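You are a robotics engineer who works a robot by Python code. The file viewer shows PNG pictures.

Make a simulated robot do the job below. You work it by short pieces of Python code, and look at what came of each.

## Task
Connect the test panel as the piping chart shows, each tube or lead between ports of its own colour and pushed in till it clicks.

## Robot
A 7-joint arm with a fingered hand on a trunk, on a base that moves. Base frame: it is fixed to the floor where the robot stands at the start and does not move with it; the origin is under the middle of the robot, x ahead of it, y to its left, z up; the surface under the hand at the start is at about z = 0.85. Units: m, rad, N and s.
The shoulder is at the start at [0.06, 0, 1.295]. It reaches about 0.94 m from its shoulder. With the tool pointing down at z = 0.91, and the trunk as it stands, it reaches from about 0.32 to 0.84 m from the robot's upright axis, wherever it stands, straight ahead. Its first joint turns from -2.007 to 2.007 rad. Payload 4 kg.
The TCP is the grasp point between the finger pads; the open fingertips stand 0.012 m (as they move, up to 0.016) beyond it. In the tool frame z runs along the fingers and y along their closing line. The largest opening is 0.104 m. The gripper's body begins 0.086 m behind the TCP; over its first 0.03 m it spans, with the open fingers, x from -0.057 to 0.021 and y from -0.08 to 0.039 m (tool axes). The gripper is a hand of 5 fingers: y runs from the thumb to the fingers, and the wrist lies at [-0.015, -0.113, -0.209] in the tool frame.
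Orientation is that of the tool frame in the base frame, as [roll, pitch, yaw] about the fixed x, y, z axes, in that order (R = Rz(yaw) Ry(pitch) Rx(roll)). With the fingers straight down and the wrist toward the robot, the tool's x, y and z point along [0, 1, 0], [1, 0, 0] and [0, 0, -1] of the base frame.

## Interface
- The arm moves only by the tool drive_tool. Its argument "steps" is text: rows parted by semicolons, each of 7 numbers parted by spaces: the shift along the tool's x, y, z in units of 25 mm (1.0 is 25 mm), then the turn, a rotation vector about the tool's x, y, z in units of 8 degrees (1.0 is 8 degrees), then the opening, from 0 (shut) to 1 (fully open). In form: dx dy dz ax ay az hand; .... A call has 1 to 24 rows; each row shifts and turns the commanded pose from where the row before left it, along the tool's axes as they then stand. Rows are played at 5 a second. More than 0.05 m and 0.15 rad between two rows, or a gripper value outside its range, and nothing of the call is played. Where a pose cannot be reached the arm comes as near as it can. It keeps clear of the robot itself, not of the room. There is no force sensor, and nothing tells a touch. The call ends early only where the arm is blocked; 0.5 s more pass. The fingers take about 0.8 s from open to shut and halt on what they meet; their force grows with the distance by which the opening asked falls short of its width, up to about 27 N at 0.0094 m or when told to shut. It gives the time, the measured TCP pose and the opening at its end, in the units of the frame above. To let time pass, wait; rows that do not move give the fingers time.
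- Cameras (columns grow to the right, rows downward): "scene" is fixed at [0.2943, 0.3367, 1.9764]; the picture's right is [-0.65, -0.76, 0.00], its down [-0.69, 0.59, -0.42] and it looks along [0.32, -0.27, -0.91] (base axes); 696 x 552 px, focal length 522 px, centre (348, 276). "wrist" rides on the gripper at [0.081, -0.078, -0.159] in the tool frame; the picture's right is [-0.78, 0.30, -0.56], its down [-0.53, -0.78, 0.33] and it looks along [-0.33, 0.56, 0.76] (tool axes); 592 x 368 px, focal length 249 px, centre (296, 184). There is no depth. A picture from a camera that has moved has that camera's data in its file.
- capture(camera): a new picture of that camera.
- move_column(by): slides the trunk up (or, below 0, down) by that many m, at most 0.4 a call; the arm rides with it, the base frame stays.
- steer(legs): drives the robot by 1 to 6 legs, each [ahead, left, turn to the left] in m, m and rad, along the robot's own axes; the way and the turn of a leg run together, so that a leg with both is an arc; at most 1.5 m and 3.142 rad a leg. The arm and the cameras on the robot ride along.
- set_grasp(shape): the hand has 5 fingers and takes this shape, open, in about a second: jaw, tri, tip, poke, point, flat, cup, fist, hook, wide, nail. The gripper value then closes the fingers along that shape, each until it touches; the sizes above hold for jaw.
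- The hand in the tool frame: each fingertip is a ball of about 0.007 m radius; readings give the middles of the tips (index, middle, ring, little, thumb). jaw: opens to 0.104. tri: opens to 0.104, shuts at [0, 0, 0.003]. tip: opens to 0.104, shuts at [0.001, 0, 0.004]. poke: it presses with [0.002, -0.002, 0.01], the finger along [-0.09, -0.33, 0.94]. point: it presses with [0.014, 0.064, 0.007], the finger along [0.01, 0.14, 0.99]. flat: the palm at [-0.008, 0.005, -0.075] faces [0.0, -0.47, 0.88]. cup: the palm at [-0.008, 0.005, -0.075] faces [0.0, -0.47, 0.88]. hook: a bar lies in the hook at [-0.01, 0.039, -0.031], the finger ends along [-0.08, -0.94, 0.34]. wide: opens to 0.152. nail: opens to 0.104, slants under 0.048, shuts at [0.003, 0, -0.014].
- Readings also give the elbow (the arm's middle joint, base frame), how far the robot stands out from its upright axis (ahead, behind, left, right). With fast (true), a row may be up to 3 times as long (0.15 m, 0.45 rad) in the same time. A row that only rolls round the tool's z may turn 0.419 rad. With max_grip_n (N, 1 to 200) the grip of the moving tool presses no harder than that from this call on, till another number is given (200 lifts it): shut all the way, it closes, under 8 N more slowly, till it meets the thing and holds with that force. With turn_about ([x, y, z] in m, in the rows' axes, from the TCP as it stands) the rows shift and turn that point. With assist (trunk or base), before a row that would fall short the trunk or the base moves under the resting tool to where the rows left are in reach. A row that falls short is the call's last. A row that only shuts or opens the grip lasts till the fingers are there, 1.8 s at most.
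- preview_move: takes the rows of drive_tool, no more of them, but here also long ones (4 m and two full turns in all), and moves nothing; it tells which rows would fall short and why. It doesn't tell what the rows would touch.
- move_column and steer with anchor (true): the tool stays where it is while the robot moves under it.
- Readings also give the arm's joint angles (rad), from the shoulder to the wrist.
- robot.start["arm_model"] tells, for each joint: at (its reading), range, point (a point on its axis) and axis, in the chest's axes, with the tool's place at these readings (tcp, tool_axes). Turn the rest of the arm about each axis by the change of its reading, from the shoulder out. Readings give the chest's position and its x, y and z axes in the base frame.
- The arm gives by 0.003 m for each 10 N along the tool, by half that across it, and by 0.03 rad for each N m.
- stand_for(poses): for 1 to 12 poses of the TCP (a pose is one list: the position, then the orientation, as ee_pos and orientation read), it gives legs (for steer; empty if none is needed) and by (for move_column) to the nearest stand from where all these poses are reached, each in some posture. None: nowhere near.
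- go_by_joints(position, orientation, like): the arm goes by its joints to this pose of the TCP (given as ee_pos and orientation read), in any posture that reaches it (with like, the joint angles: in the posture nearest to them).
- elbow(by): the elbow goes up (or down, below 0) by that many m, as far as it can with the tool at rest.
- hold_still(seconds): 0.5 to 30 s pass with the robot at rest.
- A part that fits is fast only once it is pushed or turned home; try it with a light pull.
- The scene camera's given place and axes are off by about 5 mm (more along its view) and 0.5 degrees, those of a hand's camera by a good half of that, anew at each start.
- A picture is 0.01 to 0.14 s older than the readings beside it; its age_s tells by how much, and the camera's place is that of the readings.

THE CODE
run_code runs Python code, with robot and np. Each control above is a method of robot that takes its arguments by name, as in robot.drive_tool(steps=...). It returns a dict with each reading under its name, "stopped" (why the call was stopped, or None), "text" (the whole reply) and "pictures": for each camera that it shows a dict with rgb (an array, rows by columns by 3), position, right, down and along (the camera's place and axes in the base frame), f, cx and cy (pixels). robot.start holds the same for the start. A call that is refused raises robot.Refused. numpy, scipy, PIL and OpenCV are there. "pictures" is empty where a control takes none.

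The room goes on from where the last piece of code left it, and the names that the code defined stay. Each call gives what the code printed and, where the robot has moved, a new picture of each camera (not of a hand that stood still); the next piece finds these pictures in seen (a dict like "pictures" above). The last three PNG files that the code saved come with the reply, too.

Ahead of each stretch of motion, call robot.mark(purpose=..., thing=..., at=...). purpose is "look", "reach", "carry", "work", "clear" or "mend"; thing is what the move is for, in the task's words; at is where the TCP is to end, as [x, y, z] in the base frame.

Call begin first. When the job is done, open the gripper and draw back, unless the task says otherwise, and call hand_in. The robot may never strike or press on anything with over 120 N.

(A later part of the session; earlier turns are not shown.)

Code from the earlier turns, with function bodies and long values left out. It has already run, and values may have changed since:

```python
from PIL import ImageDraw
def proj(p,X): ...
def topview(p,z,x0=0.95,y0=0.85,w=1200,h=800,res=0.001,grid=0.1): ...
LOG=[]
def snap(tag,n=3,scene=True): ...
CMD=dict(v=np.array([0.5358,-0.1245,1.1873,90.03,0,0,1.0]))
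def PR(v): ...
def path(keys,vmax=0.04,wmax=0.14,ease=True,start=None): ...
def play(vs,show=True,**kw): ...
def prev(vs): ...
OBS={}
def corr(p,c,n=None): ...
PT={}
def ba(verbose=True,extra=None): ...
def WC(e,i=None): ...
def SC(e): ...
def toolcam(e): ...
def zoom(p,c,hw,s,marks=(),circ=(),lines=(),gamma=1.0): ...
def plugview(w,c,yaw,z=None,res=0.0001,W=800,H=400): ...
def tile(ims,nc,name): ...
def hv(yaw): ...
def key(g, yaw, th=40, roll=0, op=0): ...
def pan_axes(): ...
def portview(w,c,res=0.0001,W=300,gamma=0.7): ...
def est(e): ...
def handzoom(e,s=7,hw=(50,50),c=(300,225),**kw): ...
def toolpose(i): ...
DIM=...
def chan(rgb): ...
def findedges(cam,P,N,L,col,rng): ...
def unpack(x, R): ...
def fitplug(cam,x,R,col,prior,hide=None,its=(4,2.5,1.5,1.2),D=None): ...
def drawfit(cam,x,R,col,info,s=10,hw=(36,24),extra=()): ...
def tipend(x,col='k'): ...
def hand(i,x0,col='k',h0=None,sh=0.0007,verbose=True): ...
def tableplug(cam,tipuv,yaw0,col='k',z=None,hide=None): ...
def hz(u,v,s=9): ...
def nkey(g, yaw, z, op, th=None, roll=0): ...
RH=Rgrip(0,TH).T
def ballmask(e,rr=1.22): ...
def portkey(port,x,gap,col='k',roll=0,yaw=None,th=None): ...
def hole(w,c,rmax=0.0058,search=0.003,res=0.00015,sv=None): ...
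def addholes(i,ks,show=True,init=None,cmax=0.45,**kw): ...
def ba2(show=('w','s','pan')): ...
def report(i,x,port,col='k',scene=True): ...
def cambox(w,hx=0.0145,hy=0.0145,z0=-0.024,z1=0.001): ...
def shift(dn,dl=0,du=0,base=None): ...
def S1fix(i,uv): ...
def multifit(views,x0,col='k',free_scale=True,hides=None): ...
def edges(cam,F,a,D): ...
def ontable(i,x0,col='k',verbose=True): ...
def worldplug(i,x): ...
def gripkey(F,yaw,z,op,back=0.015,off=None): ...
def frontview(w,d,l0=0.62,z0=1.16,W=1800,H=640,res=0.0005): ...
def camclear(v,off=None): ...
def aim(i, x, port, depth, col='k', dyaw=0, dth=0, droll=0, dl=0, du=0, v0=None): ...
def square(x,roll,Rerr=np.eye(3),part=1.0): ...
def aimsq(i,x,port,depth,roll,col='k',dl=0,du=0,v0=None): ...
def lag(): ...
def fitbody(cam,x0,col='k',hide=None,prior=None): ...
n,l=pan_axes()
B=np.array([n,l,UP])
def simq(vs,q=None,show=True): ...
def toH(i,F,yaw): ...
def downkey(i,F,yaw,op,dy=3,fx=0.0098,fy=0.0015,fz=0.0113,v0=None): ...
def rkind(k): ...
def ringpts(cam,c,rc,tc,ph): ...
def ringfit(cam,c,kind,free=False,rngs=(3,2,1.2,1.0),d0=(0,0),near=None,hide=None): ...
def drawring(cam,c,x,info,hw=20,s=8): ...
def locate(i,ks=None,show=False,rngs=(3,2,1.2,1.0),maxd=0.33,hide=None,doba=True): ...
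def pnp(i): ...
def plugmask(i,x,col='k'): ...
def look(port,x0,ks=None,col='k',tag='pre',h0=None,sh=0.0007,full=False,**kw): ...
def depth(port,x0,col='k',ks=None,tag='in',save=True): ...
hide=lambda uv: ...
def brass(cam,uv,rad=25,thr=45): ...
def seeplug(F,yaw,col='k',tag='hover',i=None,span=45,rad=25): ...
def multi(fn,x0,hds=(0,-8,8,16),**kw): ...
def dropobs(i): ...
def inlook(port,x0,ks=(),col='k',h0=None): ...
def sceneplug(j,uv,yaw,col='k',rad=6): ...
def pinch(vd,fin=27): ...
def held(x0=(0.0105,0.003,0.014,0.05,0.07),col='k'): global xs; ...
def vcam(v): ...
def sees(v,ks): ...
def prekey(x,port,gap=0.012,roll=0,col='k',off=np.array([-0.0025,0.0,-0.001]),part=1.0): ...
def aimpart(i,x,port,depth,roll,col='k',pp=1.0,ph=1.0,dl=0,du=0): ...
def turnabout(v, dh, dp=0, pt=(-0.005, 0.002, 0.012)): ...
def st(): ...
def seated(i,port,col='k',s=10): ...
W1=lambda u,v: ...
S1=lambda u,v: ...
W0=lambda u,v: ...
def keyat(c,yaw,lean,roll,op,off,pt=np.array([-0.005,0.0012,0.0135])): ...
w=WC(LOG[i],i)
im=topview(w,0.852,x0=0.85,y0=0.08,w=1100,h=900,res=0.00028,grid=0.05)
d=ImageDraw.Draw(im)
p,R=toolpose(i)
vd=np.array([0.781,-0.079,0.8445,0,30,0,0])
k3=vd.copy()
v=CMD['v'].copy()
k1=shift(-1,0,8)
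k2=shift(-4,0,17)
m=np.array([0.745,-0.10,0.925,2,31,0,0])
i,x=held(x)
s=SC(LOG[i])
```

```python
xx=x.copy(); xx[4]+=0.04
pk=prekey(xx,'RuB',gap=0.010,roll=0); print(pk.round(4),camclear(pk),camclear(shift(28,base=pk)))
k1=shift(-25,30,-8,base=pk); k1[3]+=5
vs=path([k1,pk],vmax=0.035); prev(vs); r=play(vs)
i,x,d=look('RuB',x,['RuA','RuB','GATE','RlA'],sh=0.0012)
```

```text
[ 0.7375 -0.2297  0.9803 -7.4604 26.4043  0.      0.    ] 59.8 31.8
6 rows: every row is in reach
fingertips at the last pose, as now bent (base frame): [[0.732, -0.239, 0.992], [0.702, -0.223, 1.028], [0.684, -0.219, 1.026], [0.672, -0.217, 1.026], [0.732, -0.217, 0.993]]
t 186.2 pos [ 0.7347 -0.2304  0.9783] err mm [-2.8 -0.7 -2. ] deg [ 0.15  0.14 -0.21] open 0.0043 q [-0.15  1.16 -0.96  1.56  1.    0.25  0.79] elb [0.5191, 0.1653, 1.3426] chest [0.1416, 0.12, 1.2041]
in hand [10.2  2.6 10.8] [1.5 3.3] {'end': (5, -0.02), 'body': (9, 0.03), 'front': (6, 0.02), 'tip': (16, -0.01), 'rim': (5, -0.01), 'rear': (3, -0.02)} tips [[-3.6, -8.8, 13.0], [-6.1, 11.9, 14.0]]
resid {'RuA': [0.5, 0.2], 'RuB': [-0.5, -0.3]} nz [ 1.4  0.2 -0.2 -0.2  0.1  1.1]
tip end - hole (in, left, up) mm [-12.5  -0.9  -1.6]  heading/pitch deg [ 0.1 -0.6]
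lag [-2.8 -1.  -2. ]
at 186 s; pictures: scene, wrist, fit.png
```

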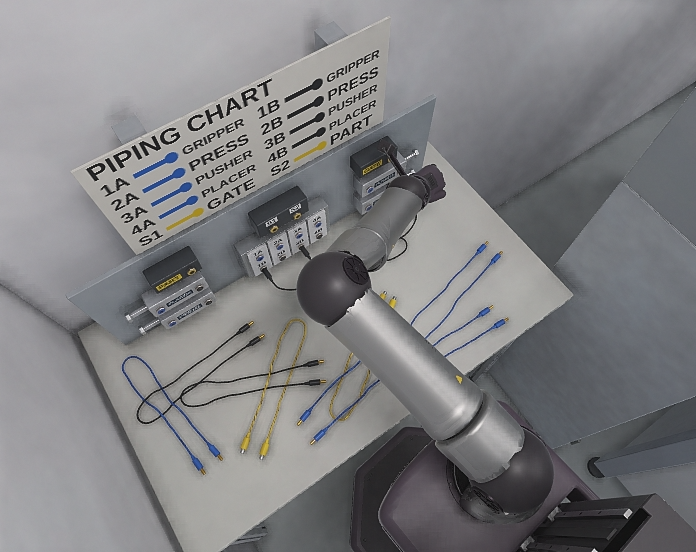

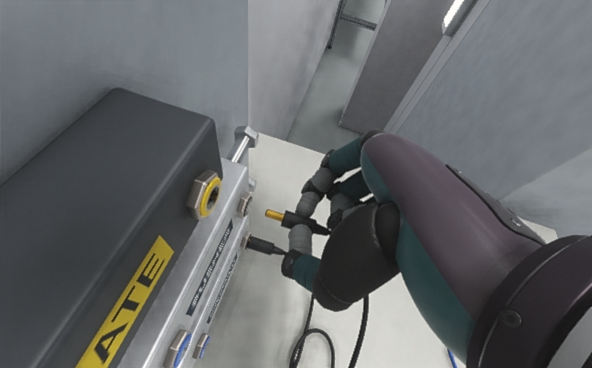

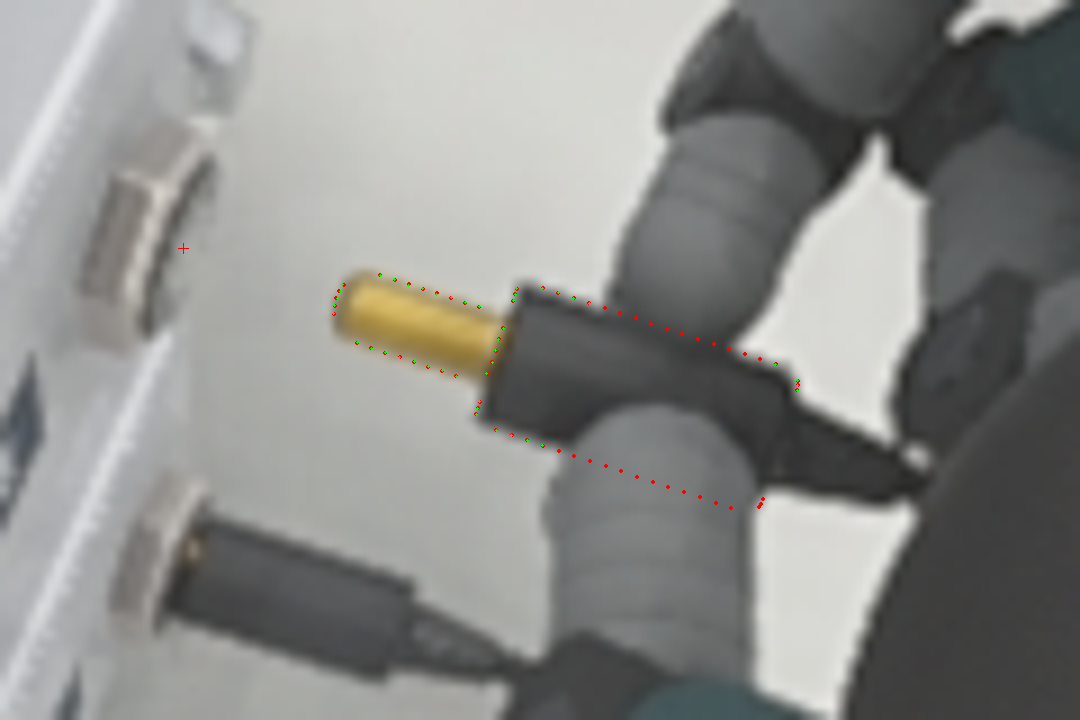

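```python
xs=x.copy(); xs[2]=x[2]-0.0105*np.sin(x[4])
j=[k for k,e in enumerate(LOG) if e['tag']=='clearRlB'][-1]
locate(j,['GATE','RlA','RuA','RuB'],rngs=(6,3,1.5,1),doba=False); locate(i,['GATE','RuA','RuB'],rngs=(6,3,1.5,1),show=True); print(B@PT['GATE'])
report(i,x,'RuB',scene=False)
v=aimpart(i,x,'RuB',-3,-9); print(v.round(4),camclear(v),camclear(shift(20,base=v)))
robot.mark(purpose='work',thing='black tube into PUSHER black port',at=[float(a) for a in shift(16,base=v)[:3]])
r=play(path([v],vmax=0.008))
i,x,d=look('RuB',x,['RuA','RuB','GATE'],sh=0.001)
```

```text
found {'GATE': [1.2, 1.4], 'RuA': [-3.2, -1.1], 'RuB': [0.5, 0.3]} 
resid {'GATE': [-0.1, -0.0], 'RuA': [1.8, 0.3], 'RuB': [-0.5, -0.2]} nz [ 1.2  0.3 -0.2 -0.2 -0.1  1.8]
[ 0.7889 -0.1107  1.0648]
tip end - hole (in, left, up) mm [-12.2  -0.7  -1.3]  heading/pitch deg [ 0.1 -0.6]
[ 0.7467 -0.2315  0.9818 -7.6914 27.2476 -9.      0.    ] 52.2 32.2
t 187.2 pos [ 0.7444 -0.2317  0.9799] err mm [-2.3 -0.2 -1.9] deg [-0.17  0.02 -0.04] open 0.004 q [-0.26  1.31 -1.09  1.56  0.99  0.2   0.92] elb [0.5279, 0.2064, 1.2948] chest [0.1417, 0.1201, 1.2041]
in hand [10.   2.2 10.1] [1.3 2.6] {'end': (5, 0.01), 'body': (9, 0.04), 'front': (6, 0.02), 'tip': (16, -0.0), 'rim': (5, -0.0), 'rear': (3, -0.0)} tips [[-3.6, -8.8, 13.0], [-6.1, 11.9, 14.0]]
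resid {'RuA': [-0.4, -0.1], 'RuB': [-0.4, 0.2], 'GATE': [1.0, -0.0]} nz [ 0.4  0.2  0.   0.6  0.7 -1.3]
tip end - hole (in, left, up) mm [-2.6  0.4  0.5]  heading/pitch deg [-0.4 -0.3]
lag [-2.3 -0.4 -1.9]
at 187 s; pictures: scene, wrist, rings.png, fit.png
```

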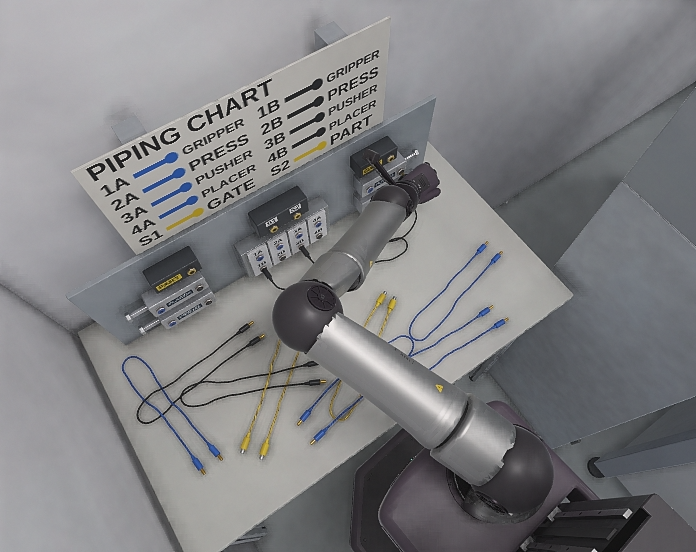

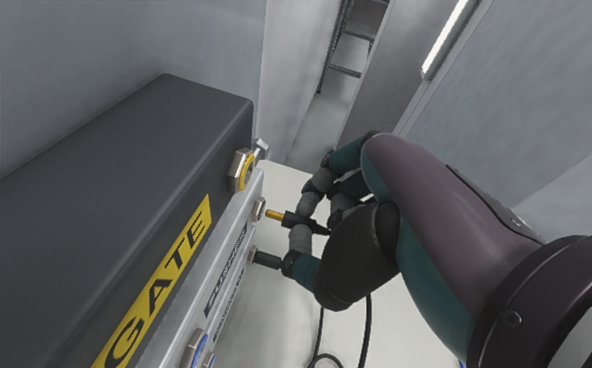

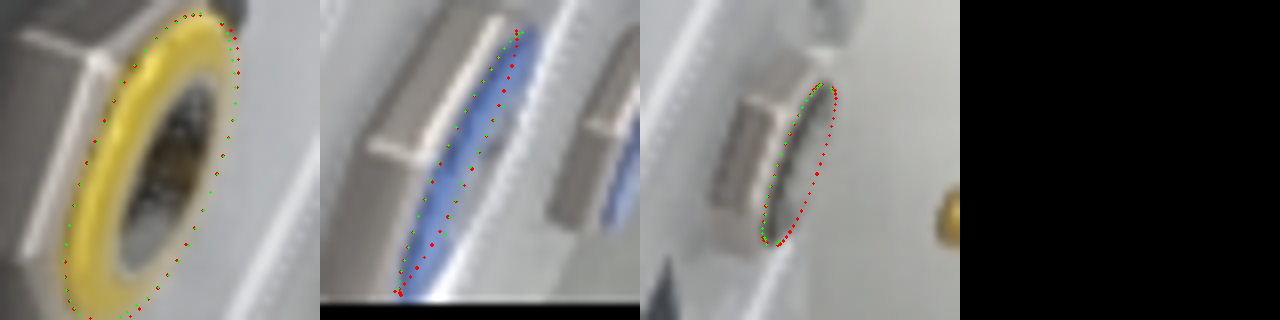

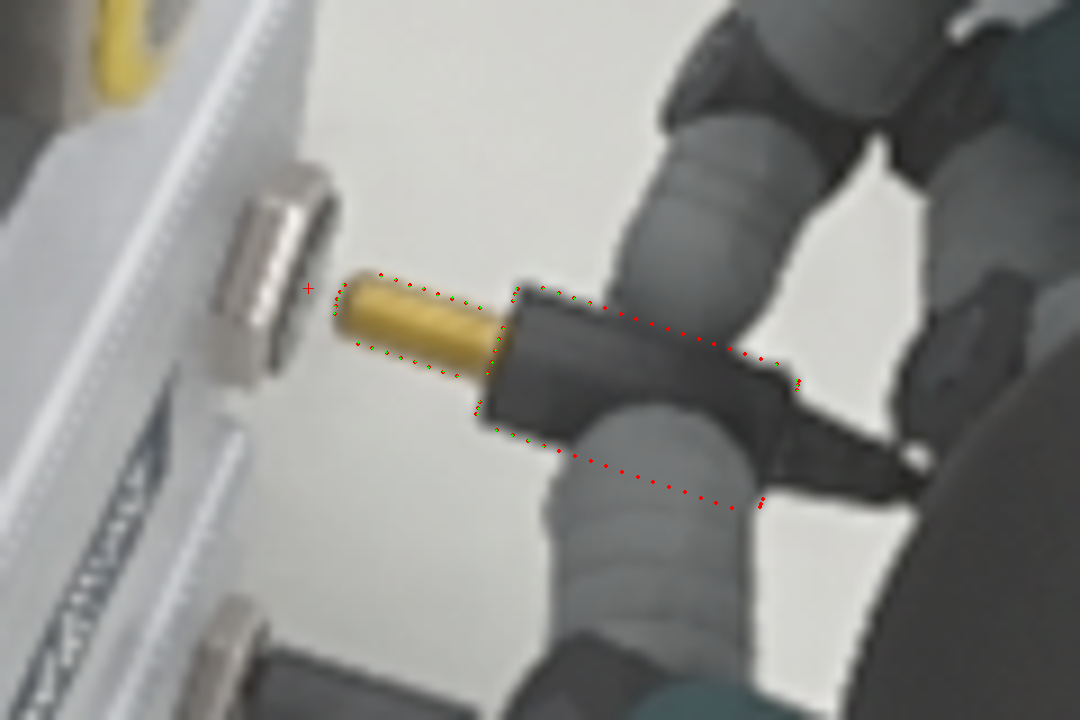

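```python
OBS.pop((i-1,'w','RuA'),None)
def couple():
    z=B@PR(CMD['v'])[1][:,2]; return z[0]*z[1:]/(1+z[0]**2)
def feed(d,bias=0.5,to=6.5,**kw):
    c=vcam(CMD['v'])['position']-CMD['v'][:3]; c=(B@c)[1:]; c/=np.linalg.norm(c)
    q=-d[1:]*1e3-bias*c; g=-d[0]*1e3; cp=couple()
    return play([shift(min(1,g*0.3),*q),shift(g+1.5,*q),shift(g+to,*(q+cp*1.0))],**kw)
r=feed(d)
i,xb,d=inlook('RuB',x,['RuA','GATE','RuB'])
```

```text
t 188.5 pos [ 0.7476 -0.233   0.9795] err mm [-8.1  0.3 -1.1] deg [-0.01  0.01 -0.13] open 0.0049 q [-0.27  1.34 -1.11  1.53  0.99  0.23  0.95] elb [0.5277, 0.2101, 1.2864] chest [0.1397, 0.1209, 1.2039]
resid {'RuA': [-0.1, -0.1], 'GATE': [0.1, 0.1]} nz [ 0.1  0.3  0.7 -0.1 -0.  -0.3]
in hand [ 7.7  2.3 10.1] [2.2 2.5] tips [[-3.6, -8.8, 13.0], [-6.6, 12.8, 13.0]] lag [-8.  -0.6 -1.1] op 0.0049
tip end - hole (in, left, up) mm [-0.1  0.5 -0.5]  heading/pitch deg [ 0.4 -0.6]
body gap mm 13.6
at 189 s; pictures: scene, wrist, fit.png
```

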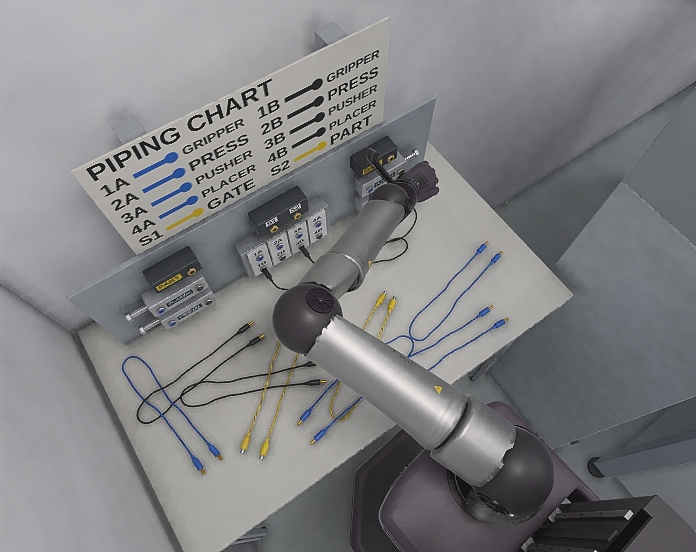

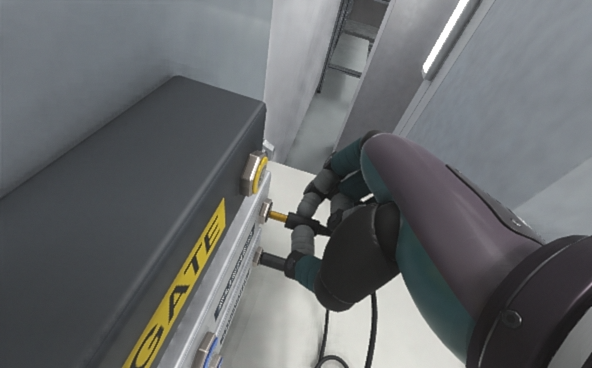

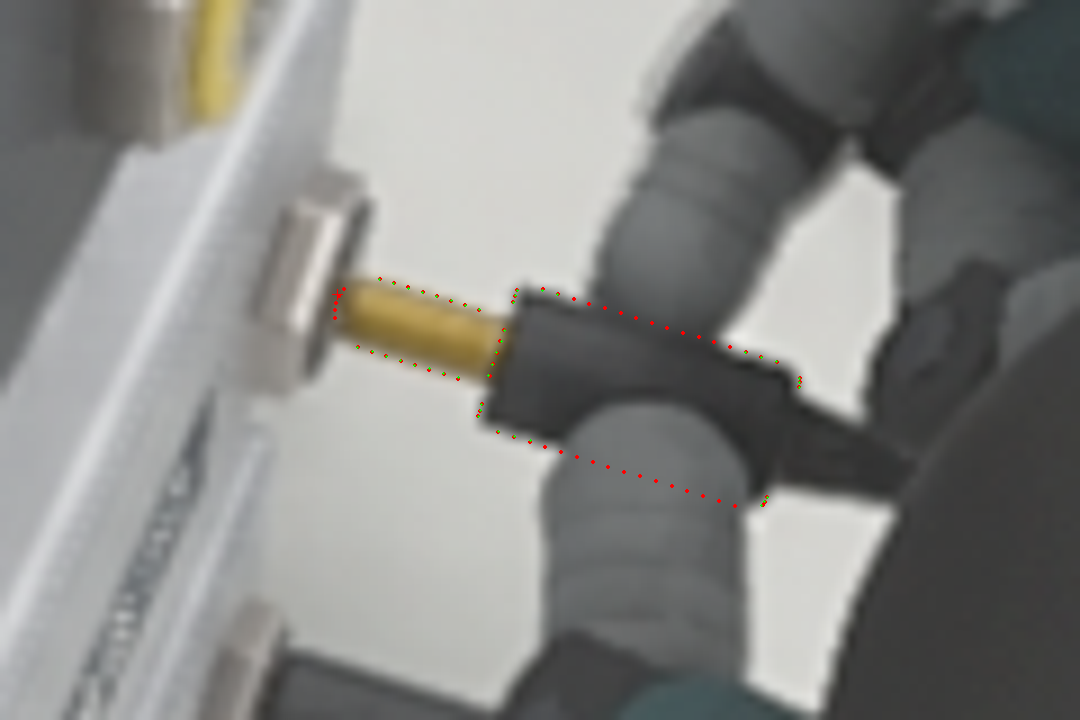

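```python
def look(port,x0,ks=None,col='k',tag='pre',h0=None,sh=0.0007,full=False,**kw):
    e=snap(tag+port); i=len(LOG)-1
    x,info=hand(i,x0,col,h0=h0,sh=sh)
    locate(i,ks,doba=full,hide=plugmask(i,x,col),**kw)
    if not full: pnp(i)
    d,F,a=report(i,x,port,col,False); w=WC(e,i); P=PT[port]
    if (i,'w',port) in OBS:   # take the target's own picture place across the line of sight
        r_=OBS[(i,'w',port)]-proj(w,P); los=B@(w['position']-P); pp=np.array([0,los[2],-los[1]]); pp/=np.linalg.norm(pp)
        J=(proj(w,P+B.T@pp*1e-3)-proj(w,P)); dd=r_@J/(J@J)*1e-3*0.7; d=d-pp*dd; print(' with own rim:',(d*1e3).round(1))
    tc=toolcam(e); p,R=toolpose(i); Pt=R.T@(P-p)
    drawfit(tc,x,RH,col,info,s=9,hw=(60,40),extra=[Pt]).save('fit.png')
    t=e['tips'][[0,4]]@RH; print(' side rule',round((x[1]-(x[0]-t[:,0].mean())*np.sin(x[3])-t[:,1].mean())*1e3,1),'lag',lag()); return i,x,d
r=play([shift(-4,0,0.8),shift(-8.5,-1.1,-0.4)])
i,x,d=look('RuB',x,['RuA','RuB','GATE'],h0=0.0112,sh=0.0004)
```

```text
t 189.7 pos [ 0.7447 -0.2321  0.9791] err mm [-2.4  1.3 -1.1] deg [-0.12 -0.09 -0.07] open 0.0039 q [-0.26  1.31 -1.09  1.55  0.99  0.2   0.93] elb [0.5261, 0.2074, 1.2922] chest [0.1426, 0.1198, 1.2042]
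in hand [9.6 2.2 9.7] [1.2 3.3] {'end': (5, 0.07), 'body': (7, -0.0), 'front': (6, 0.03), 'tip': (16, -0.08), 'rim': (5, 0.07), 'rear': (5, 0.1)} tips [[-3.4, -7.8, 13.6], [-5.4, 12.4, 13.8]]
resid {'RuA': [-0.5, -0.2], 'RuB': [-0.1, 0.2], 'GATE': [0.6, 0.1]} nz [ 0.8  0.2  1.1  0.2  0.2 -1.5]
tip end - hole (in, left, up) mm [-1.5 -0.7 -1.7]  heading/pitch deg [-0.4  0.5]
 with own rim: [-1.5 -0.6 -1.8]
 side rule -0.4 lag [-2.5  1.1 -1.1]
at 190 s; pictures: scene, wrist, fit.png
```

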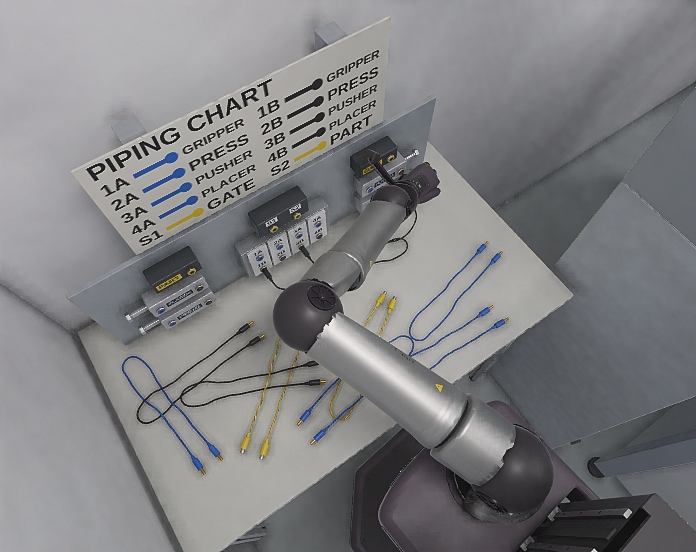

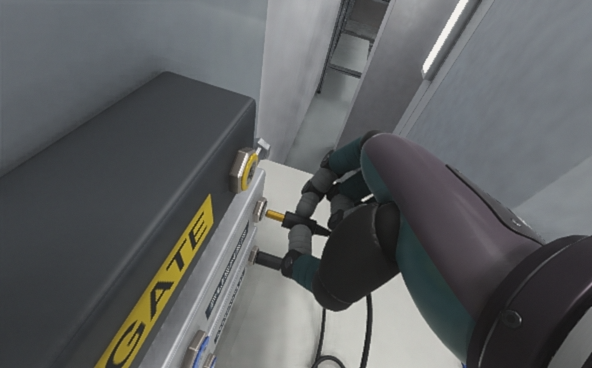

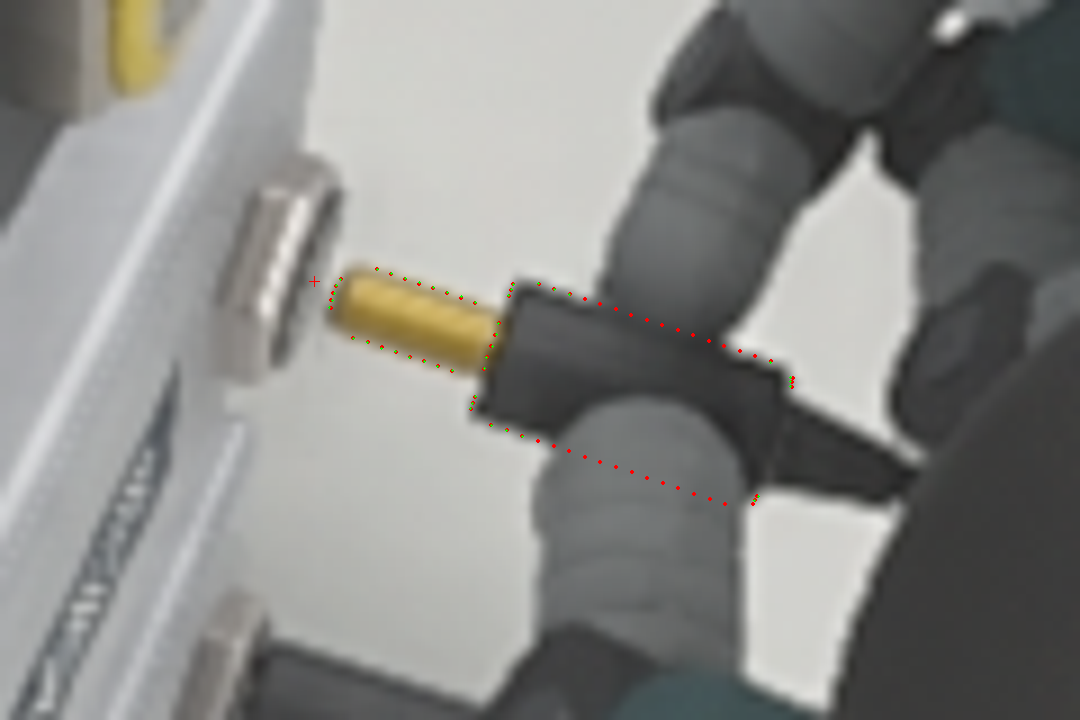

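```python
r=play([shift(0.5,-0.4,0.25),shift(3,-0.4,0.25),shift(5,-0.4,0.2)])
i,xb,d=inlook('RuB',x,['RuA','GATE','RuB'])
```

```text
t 191.1 pos [ 0.7476 -0.2342  0.9789] err mm [-4.4  0.2 -1.5] deg [-0.07 -0.04 -0.1 ] open 0.004 q [-0.26  1.33 -1.1   1.53  0.99  0.22  0.94] elb [0.5284, 0.2093, 1.288] chest [0.1425, 0.1202, 1.2041]
in hand [ 8.6  2.5 10.2] [2.4 4. ] tips [[-1.6, -7.6, 14.6], [-6.2, 11.9, 13.0]] lag [-4.4 -0.3 -1.5] op 0.004
tip end - hole (in, left, up) mm [ 1.2  1.  -1.6]  heading/pitch deg [1. 1.]
body gap mm 12.2
at 191 s; pictures: scene, wrist, fit.png
```

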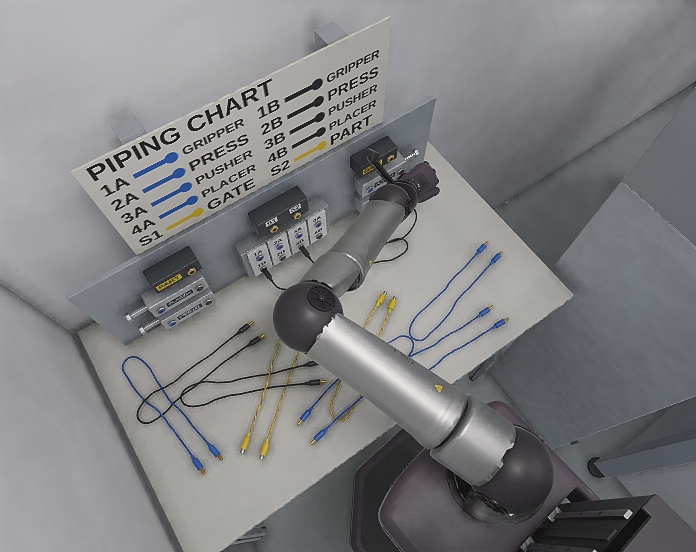

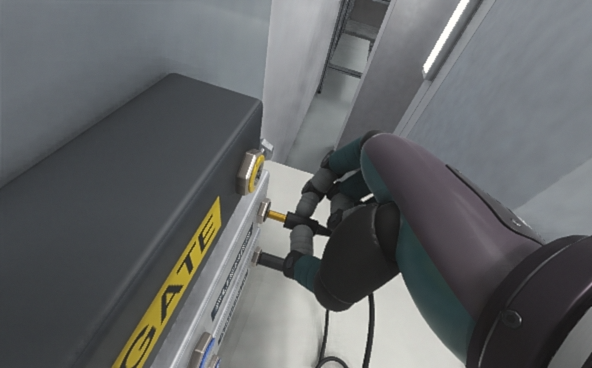

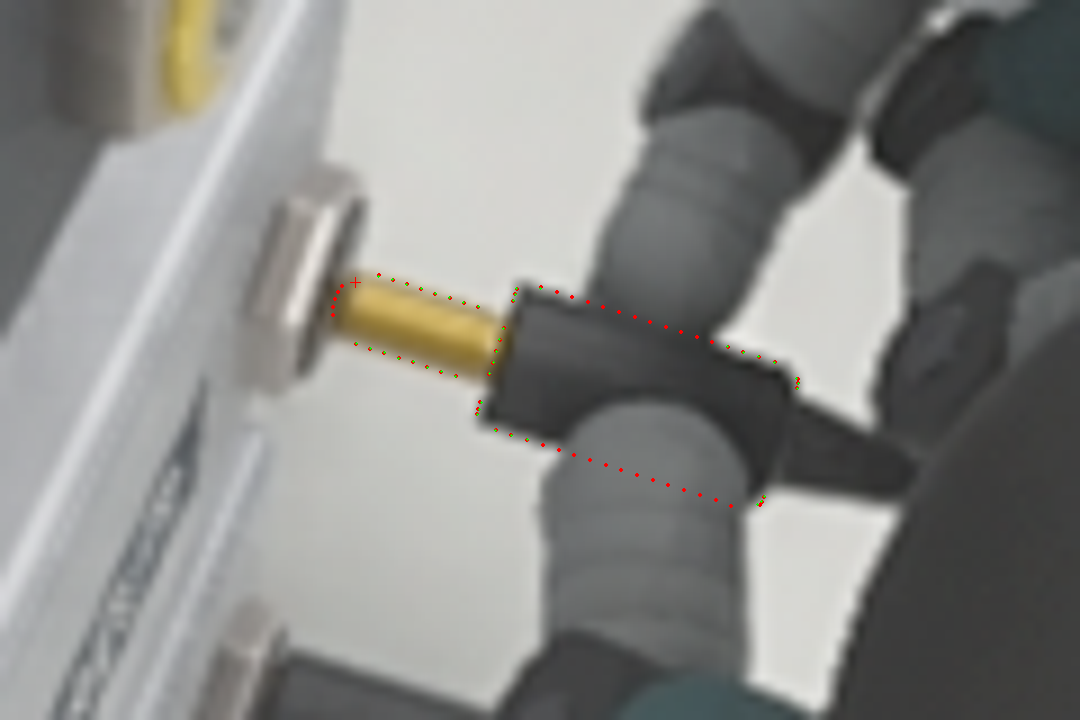

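```python
r=play([shift(-1,-0.6,0.8),shift(-1,-0.9,1.6)])
i,xb,d=inlook('RuB',xb,['RuA','GATE','RuB'])
```

```text
t 192.3 pos [ 0.7489 -0.2348  0.9795] err mm [-2.   0.4 -2.5] deg [-0.07 -0.04  0.02] open 0.0033 q [-0.26  1.32 -1.1   1.54  0.99  0.22  0.94] elb [0.5285, 0.2074, 1.2918] chest [0.1427, 0.1211, 1.2049]
resid {'RuA': [-0.9, -0.2], 'GATE': [0.6, 0.1]} nz [ 0.3  0.   0.3  0.   0.3 -2. ]
in hand [ 9.3  2.8 10.8] [0.6 4.6] tips [[-1.9, -7.6, 13.8], [-5.9, 12.0, 13.8]] lag [-2.1  0.1 -2.5] op 0.0033
tip end - hole (in, left, up) mm [ 1.1 -0.8  1. ]  heading/pitch deg [-0.7  1.8]
body gap mm 12.4
at 193 s; pictures: scene, wrist, fit.png
```

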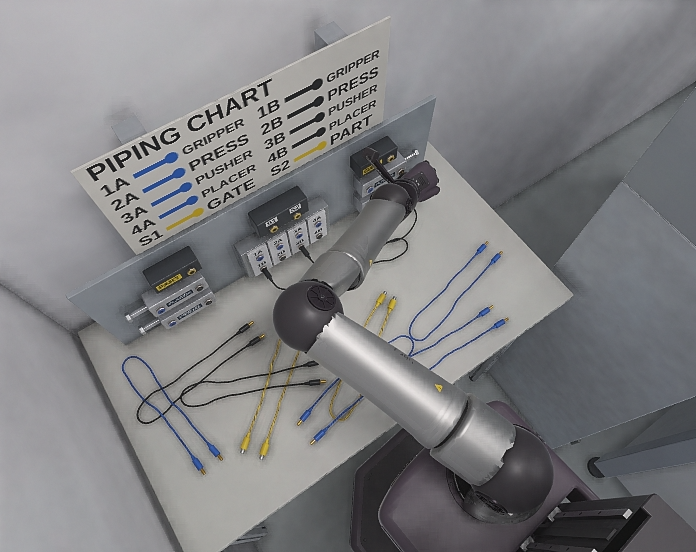

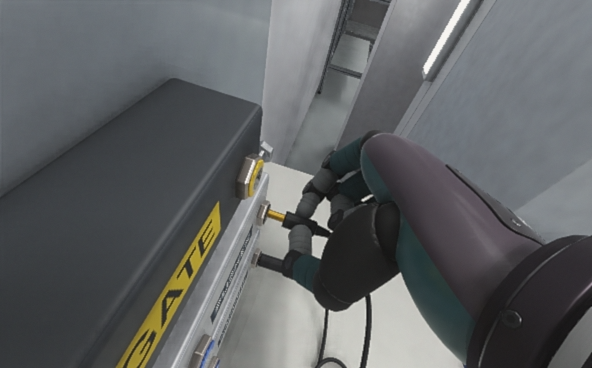

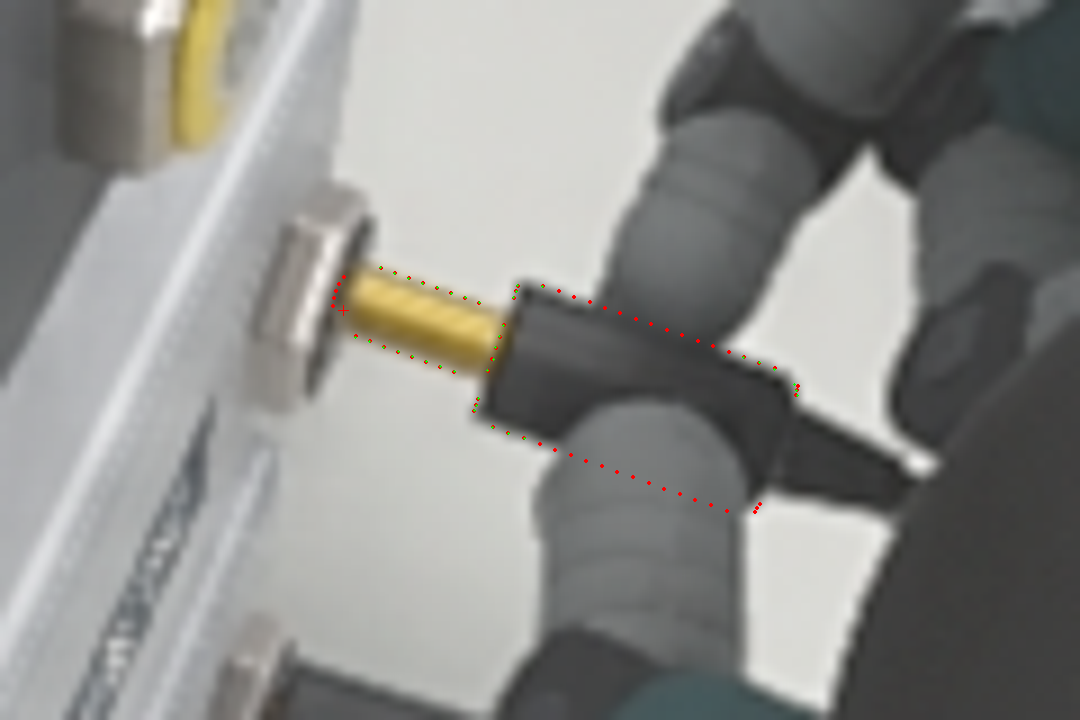

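```python
r=play([shift(0.3,0.75,-0.4),shift(2,0.8,-0.4),shift(4,0.8,-0.5)])
i,xb,d=inlook('RuB',xb,['RuA','GATE','RuB'])
```

```text
t 193.8 pos [ 0.7502 -0.2334  0.979 ] err mm [-4.8  1.4 -2.5] deg [ 0.03 -0.05  0.01] open 0.0033 q [-0.26  1.33 -1.11  1.52  0.98  0.23  0.95] elb [0.5277, 0.2067, 1.2873] chest [0.1422, 0.1213, 1.2049]
resid {'RuA': [-0.2, -0.2], 'GATE': [0.2, 0.1]} nz [ 0.6 -0.4  2.4 -0.4 -0.1 -0.8]
in hand [ 9.   2.4 10.4] [1.2 5.6] tips [[-2.5, -8.4, 13.8], [-5.9, 12.0, 13.8]] lag [-4.9  0.9 -2.5] op 0.0033
tip end - hole (in, left, up) mm [ 3.6 -0.4  0.1]  heading/pitch deg [-0.   2.7]
body gap mm 9.9
at 194 s; pictures: scene, wrist, fit.png
```

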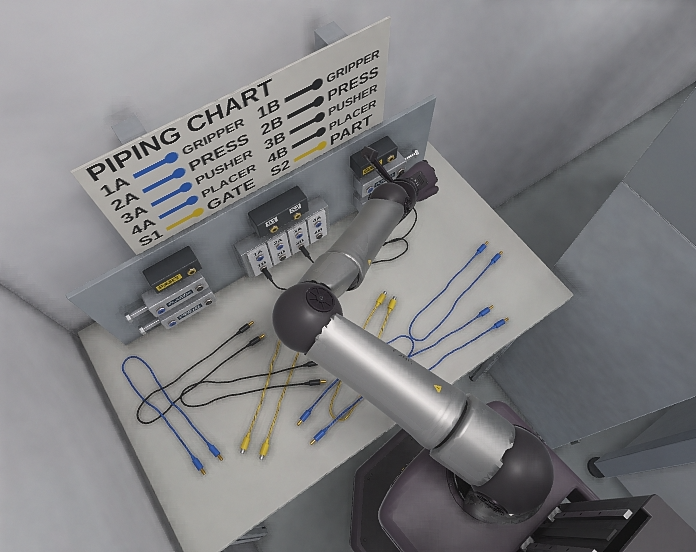

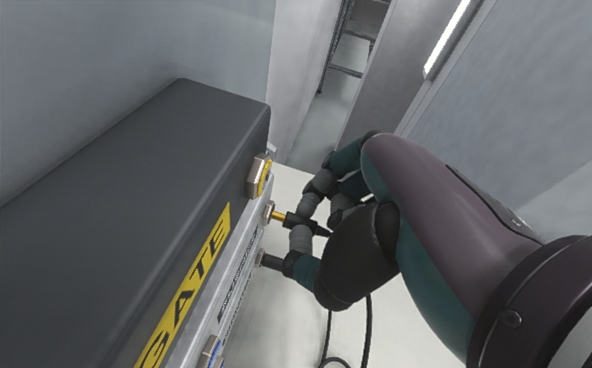

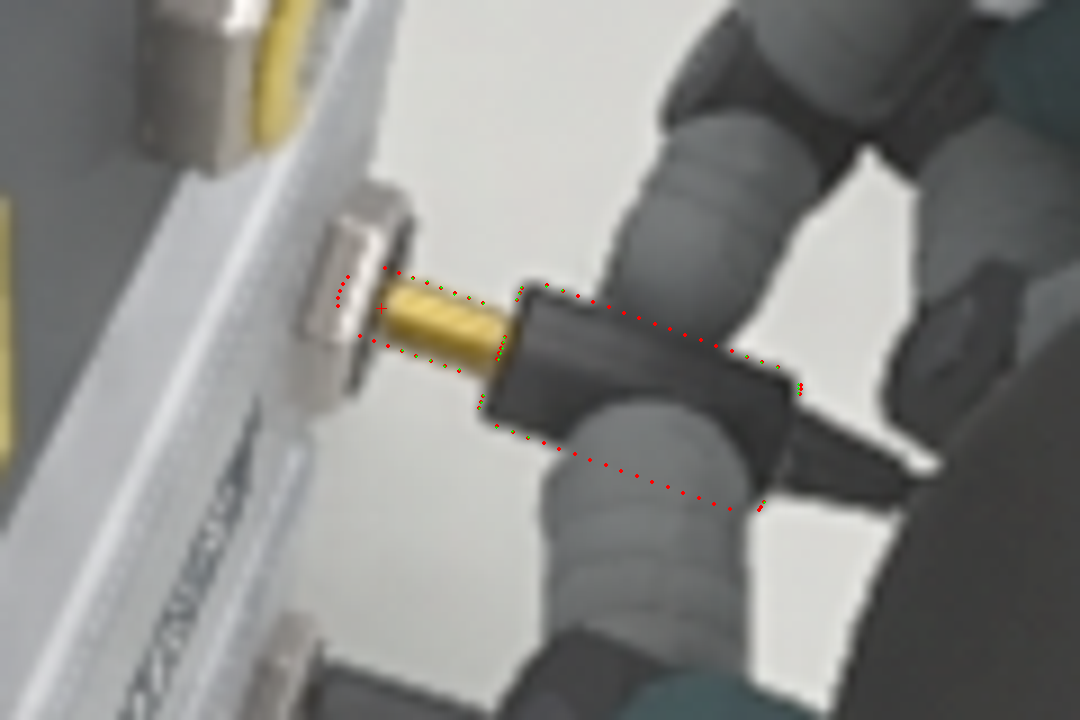

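```python
r=play([shift(3,0,0.2),shift(6,-0.2,-0.3),shift(9,-0.2,-0.7)],max_grip_n=24)
i,xb,d=inlook('RuB',xb,['RuA','GATE','RuB'],h0=0.0092)
```

```text
t 194.8 pos [ 0.7558 -0.2354  0.9788] err mm [-8.1  0.6 -2. ] deg [-0.06  0.07 -0.1 ] open 0.0036 q [-0.26  1.35 -1.13  1.5   0.98  0.26  0.97] elb [0.5301, 0.2076, 1.2786] chest [0.1397, 0.1201, 1.2035]
in hand [7.6 2.2 9.8] [2.5 6.4] tips [[-2.5, -8.4, 13.8], [-6.6, 12.4, 14.1]] lag [-8.1 -0.3 -2. ] op 0.0036
tip end - hole (in, left, up) mm [ 6.8  0.7 -0.2]  heading/pitch deg [1.4 3. ]
body gap mm 6.7
at 195 s; pictures: scene, wrist, fit.png
```

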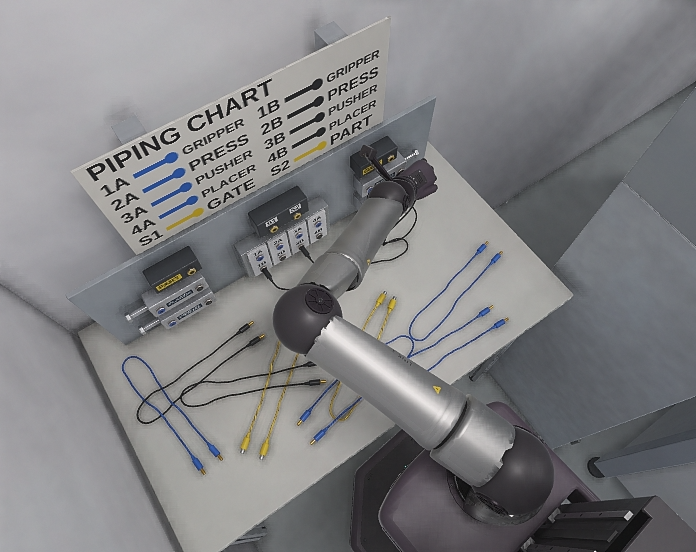

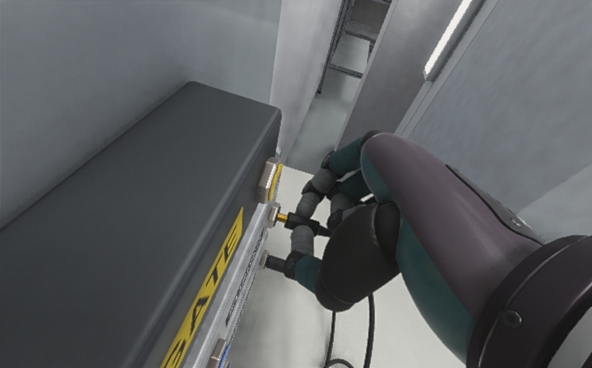

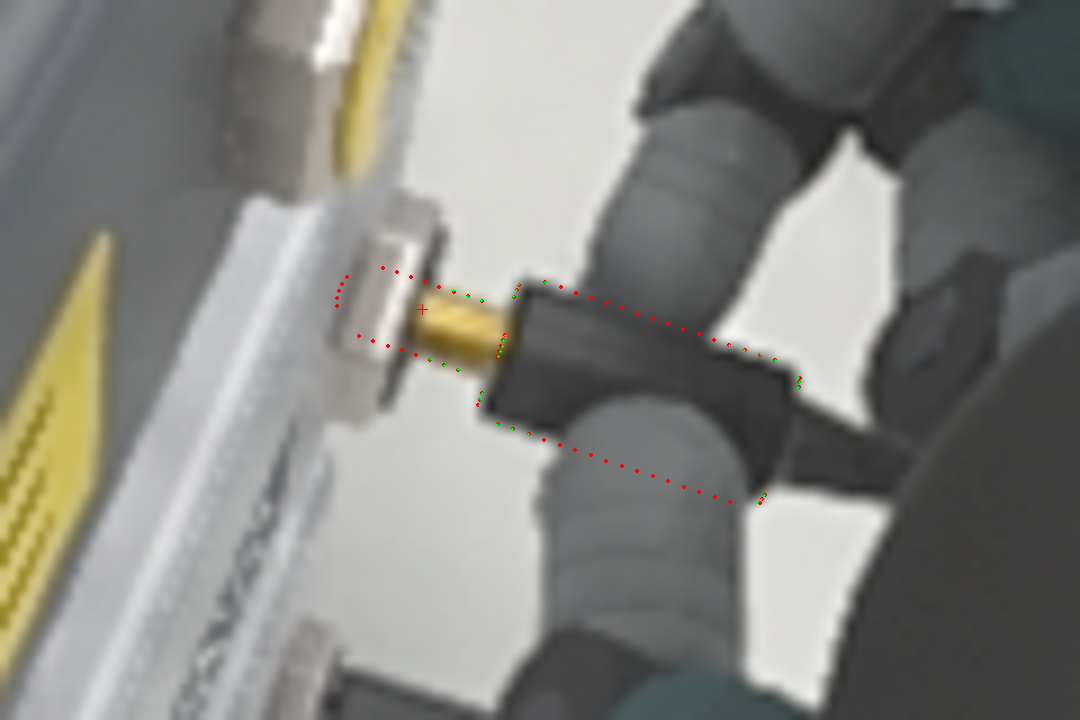

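```python
r=play([shift(2,0,-1.0),shift(5,0,-1.6),shift(8,0,-2.0)])
i,xb,d=inlook('RuB',xb,h0=0.0088)
```

```text
t 195.6 pos [ 0.7602 -0.2364  0.979 ] err mm [-11.7   0.4   0.2] deg [-0.1   0.25 -0.3 ] open 0.005 q [-0.26  1.38 -1.14  1.47  0.98  0.28  1.  ] elb [0.5301, 0.2088, 1.2697] chest [0.1382, 0.1212, 1.2038]
fit failed Singular matrix
in hand [7.6 2.2 9.8] [2.5 6.4] tips [[-2.5, -8.4, 13.8], [-9.4, 12.6, 13.1]] lag [-11.7  -0.8   0.2] op 0.005
tip end - hole (in, left, up) mm [11.7  0.3 -0.5]  heading/pitch deg [1.2 3.1]
body gap mm 1.8
at 196 s; pictures: scene, wrist, fit.png
```

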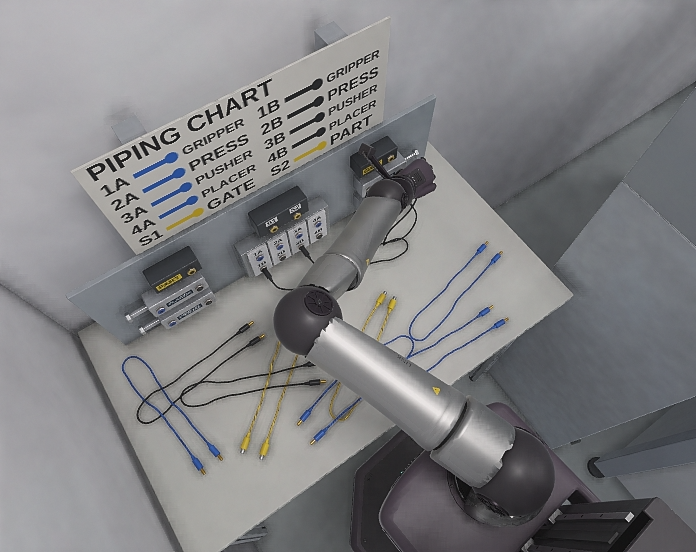

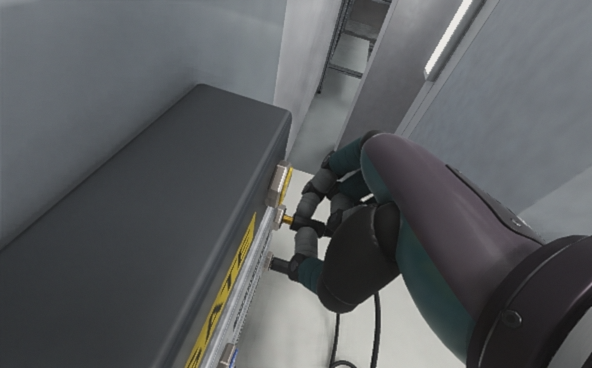

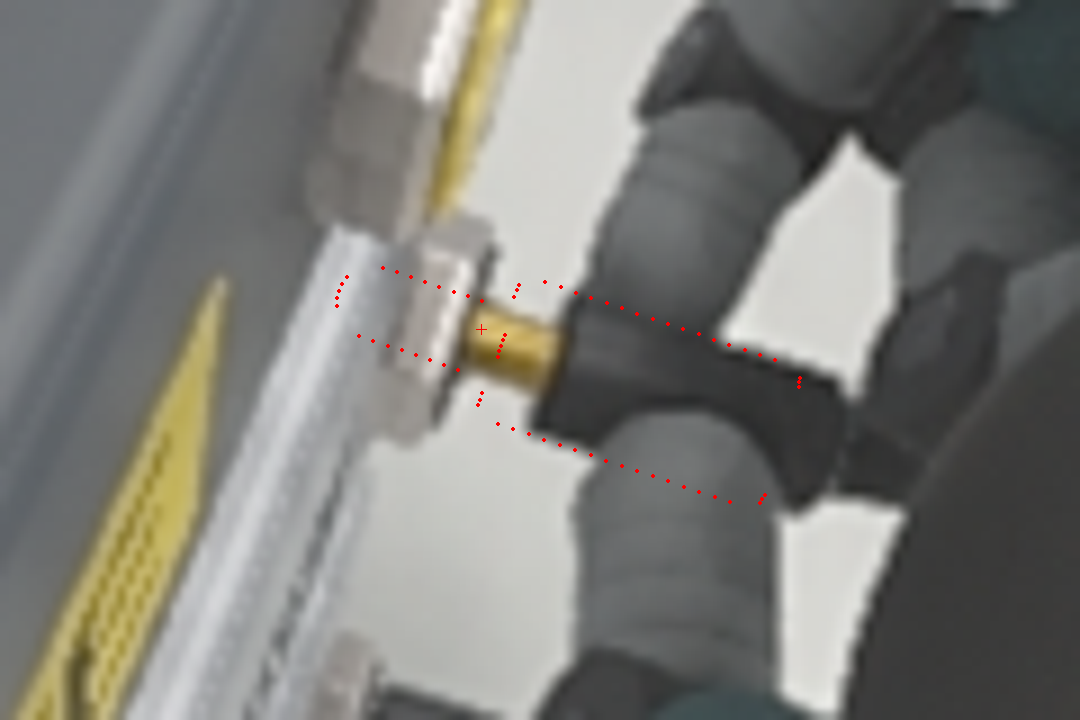

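```python
def regrip(port,gap,roll,hd=6,pt=3,col='k',fx=0.0115,off=np.array([-0.0024,0.0003,-0.0016]),op=0.17,h=0.0130):
    xt=np.array([fx,0.0019+(fx+0.005)*np.sin(np.radians(hd)),h+(fx+0.005)*np.sin(np.radians(pt)),np.radians(hd),np.radians(pt)])
    v=prekey(xt,port,gap=gap*1e-3-DIM[col]['lt'],roll=roll,col=col,off=B.T@off); v[6]=op; return v,xt
v,xt=regrip('RuB',6.6,-9); print(v.round(4),(B@(v[:3]-CMD['v'][:3])*1e3).round(1),camclear(shift(12,base=v)))
u=shift(-9.5,0.3,2.2); uo=u.copy(); uo[6]=0.17
robot.mark(purpose='mend',thing='black tube in PUSHER port: deeper grip',at=[float(a) for a in v[:3]])
r=play([shift(-5,0,1.2),u,uo,(uo+v)/2,v],max_grip_n=200)
i,xb,d=inlook('RuB',xt,['RuA','GATE','RuB'],h0=0.013)
```

```text
[  0.7521  -0.2339   0.978  -12.2473  27.936   -9.       0.17  ] [-19.9   0.8  -0.7] 28.7
t 197.9 pos [ 0.749  -0.2331  0.9758] err mm [-3.1  0.8 -2.2] deg [-0.09  0.19  0.06] open 0.0174 q [-0.3   1.42 -1.2   1.5   0.98  0.32  1.1 ] elb [0.5304, 0.2233, 1.254] chest [0.1417, 0.12, 1.2031]
resid {'GATE': [0.1, -0.0]} nz [ 1.1 -0.6  0.1 -0.1 -0.2 -0. ]
in hand [14.1  3.  14. ] [5.1 3.8] tips [[-4.7, -15.9, 14.0], [-6.4, 16.1, 13.4]] lag [-3.2  0.4 -2.2] op 0.0174
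tip end - hole (in, left, up) mm [ 6.3 -0.8 -0.5]  heading/pitch deg [-0.7  0.8]
body gap mm 7.2
at 198 s; pictures: scene, wrist, fit.png
```

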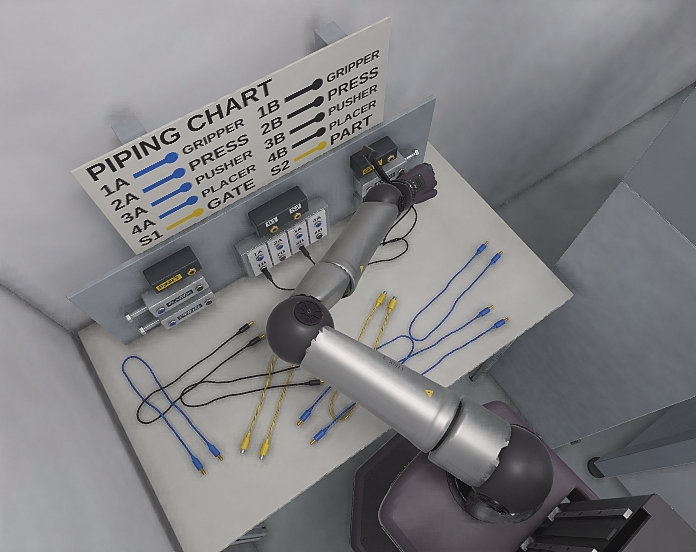

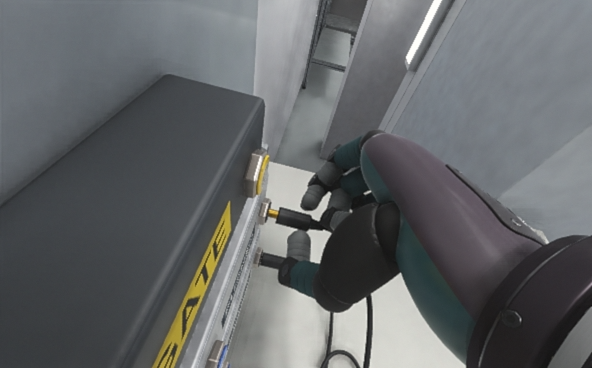

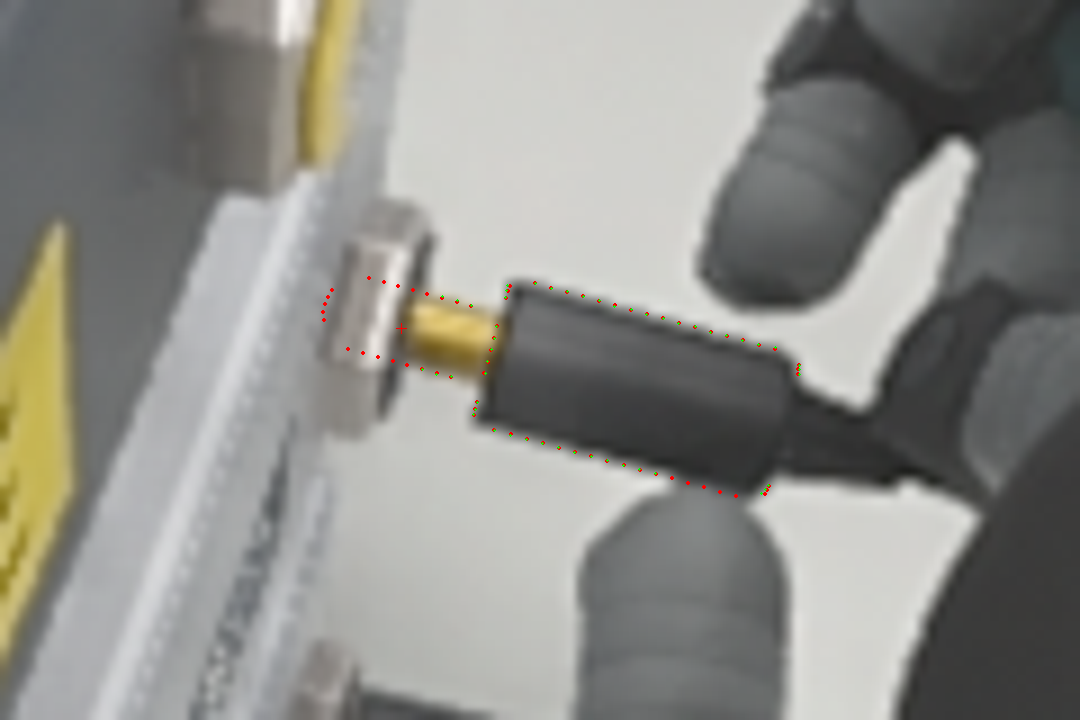

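```python
v=shift(2.0,0,0.3); v2=v.copy(); v2[6]=0
robot.mark(purpose='work',thing='black tube into PUSHER black port',at=[float(a) for a in shift(9,base=v)[:3]])
r=play([v,v2],max_grip_n=27,show=False); st()
x1=xb.copy(); x1[0]-=0.002
i,xb,d=inlook('RuB',x1,['RuA','GATE','RuB'],h0=0.013)
cp=couple(); print(cp)
r=play([shift(3,*(cp*2)),shift(6,*(cp*4.5)),shift(9,*(cp*5))],show=False); st()
x1=xb.copy(); x1[0]-=0.0015
i,xb,d=inlook('RuB',x1,h0=0.013)
```

```text
lag [-1.9  0.7 -1.8] pos [ 773.  -150.8  976.5] tips [[-3.4, -8.7, 14.3], [-5.9, 11.4, 14.8]] op 0.0058
resid {'GATE': [0.1, -0.0]} nz [ 1.  -0.2  0.1 -0.  -0.2 -0. ]
in hand [11.8  3.1 13.6] [4.5 5.6] tips [[-3.4, -8.7, 14.3], [-5.9, 11.4, 14.8]] lag [-1.9  0.7 -1.8] op 0.0058
tip end - hole (in, left, up) mm [6.5 0.8 1.7]  heading/pitch deg [-1.   2.8]
body gap mm 7.0
[-0.0701 -0.3271]
lag [-8.8  0.2 -1.1] pos [ 775.1 -151.7  975.6] tips [[-3.4, -8.7, 14.3], [-7.0, 12.1, 14.4]] op 0.0059
in hand [ 9.7  3.1 13.8] [6.  6.9] tips [[-3.4, -8.7, 14.3], [-7.0, 12.1, 14.4]] lag [-8.8  0.2 -1.1] op 0.0059
tip end - hole (in, left, up) mm [ 8.4 -0.5  0.6]  heading/pitch deg [0.4 3.7]
body gap mm 5.1
at 201 s; pictures: scene, wrist, fit.png
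```

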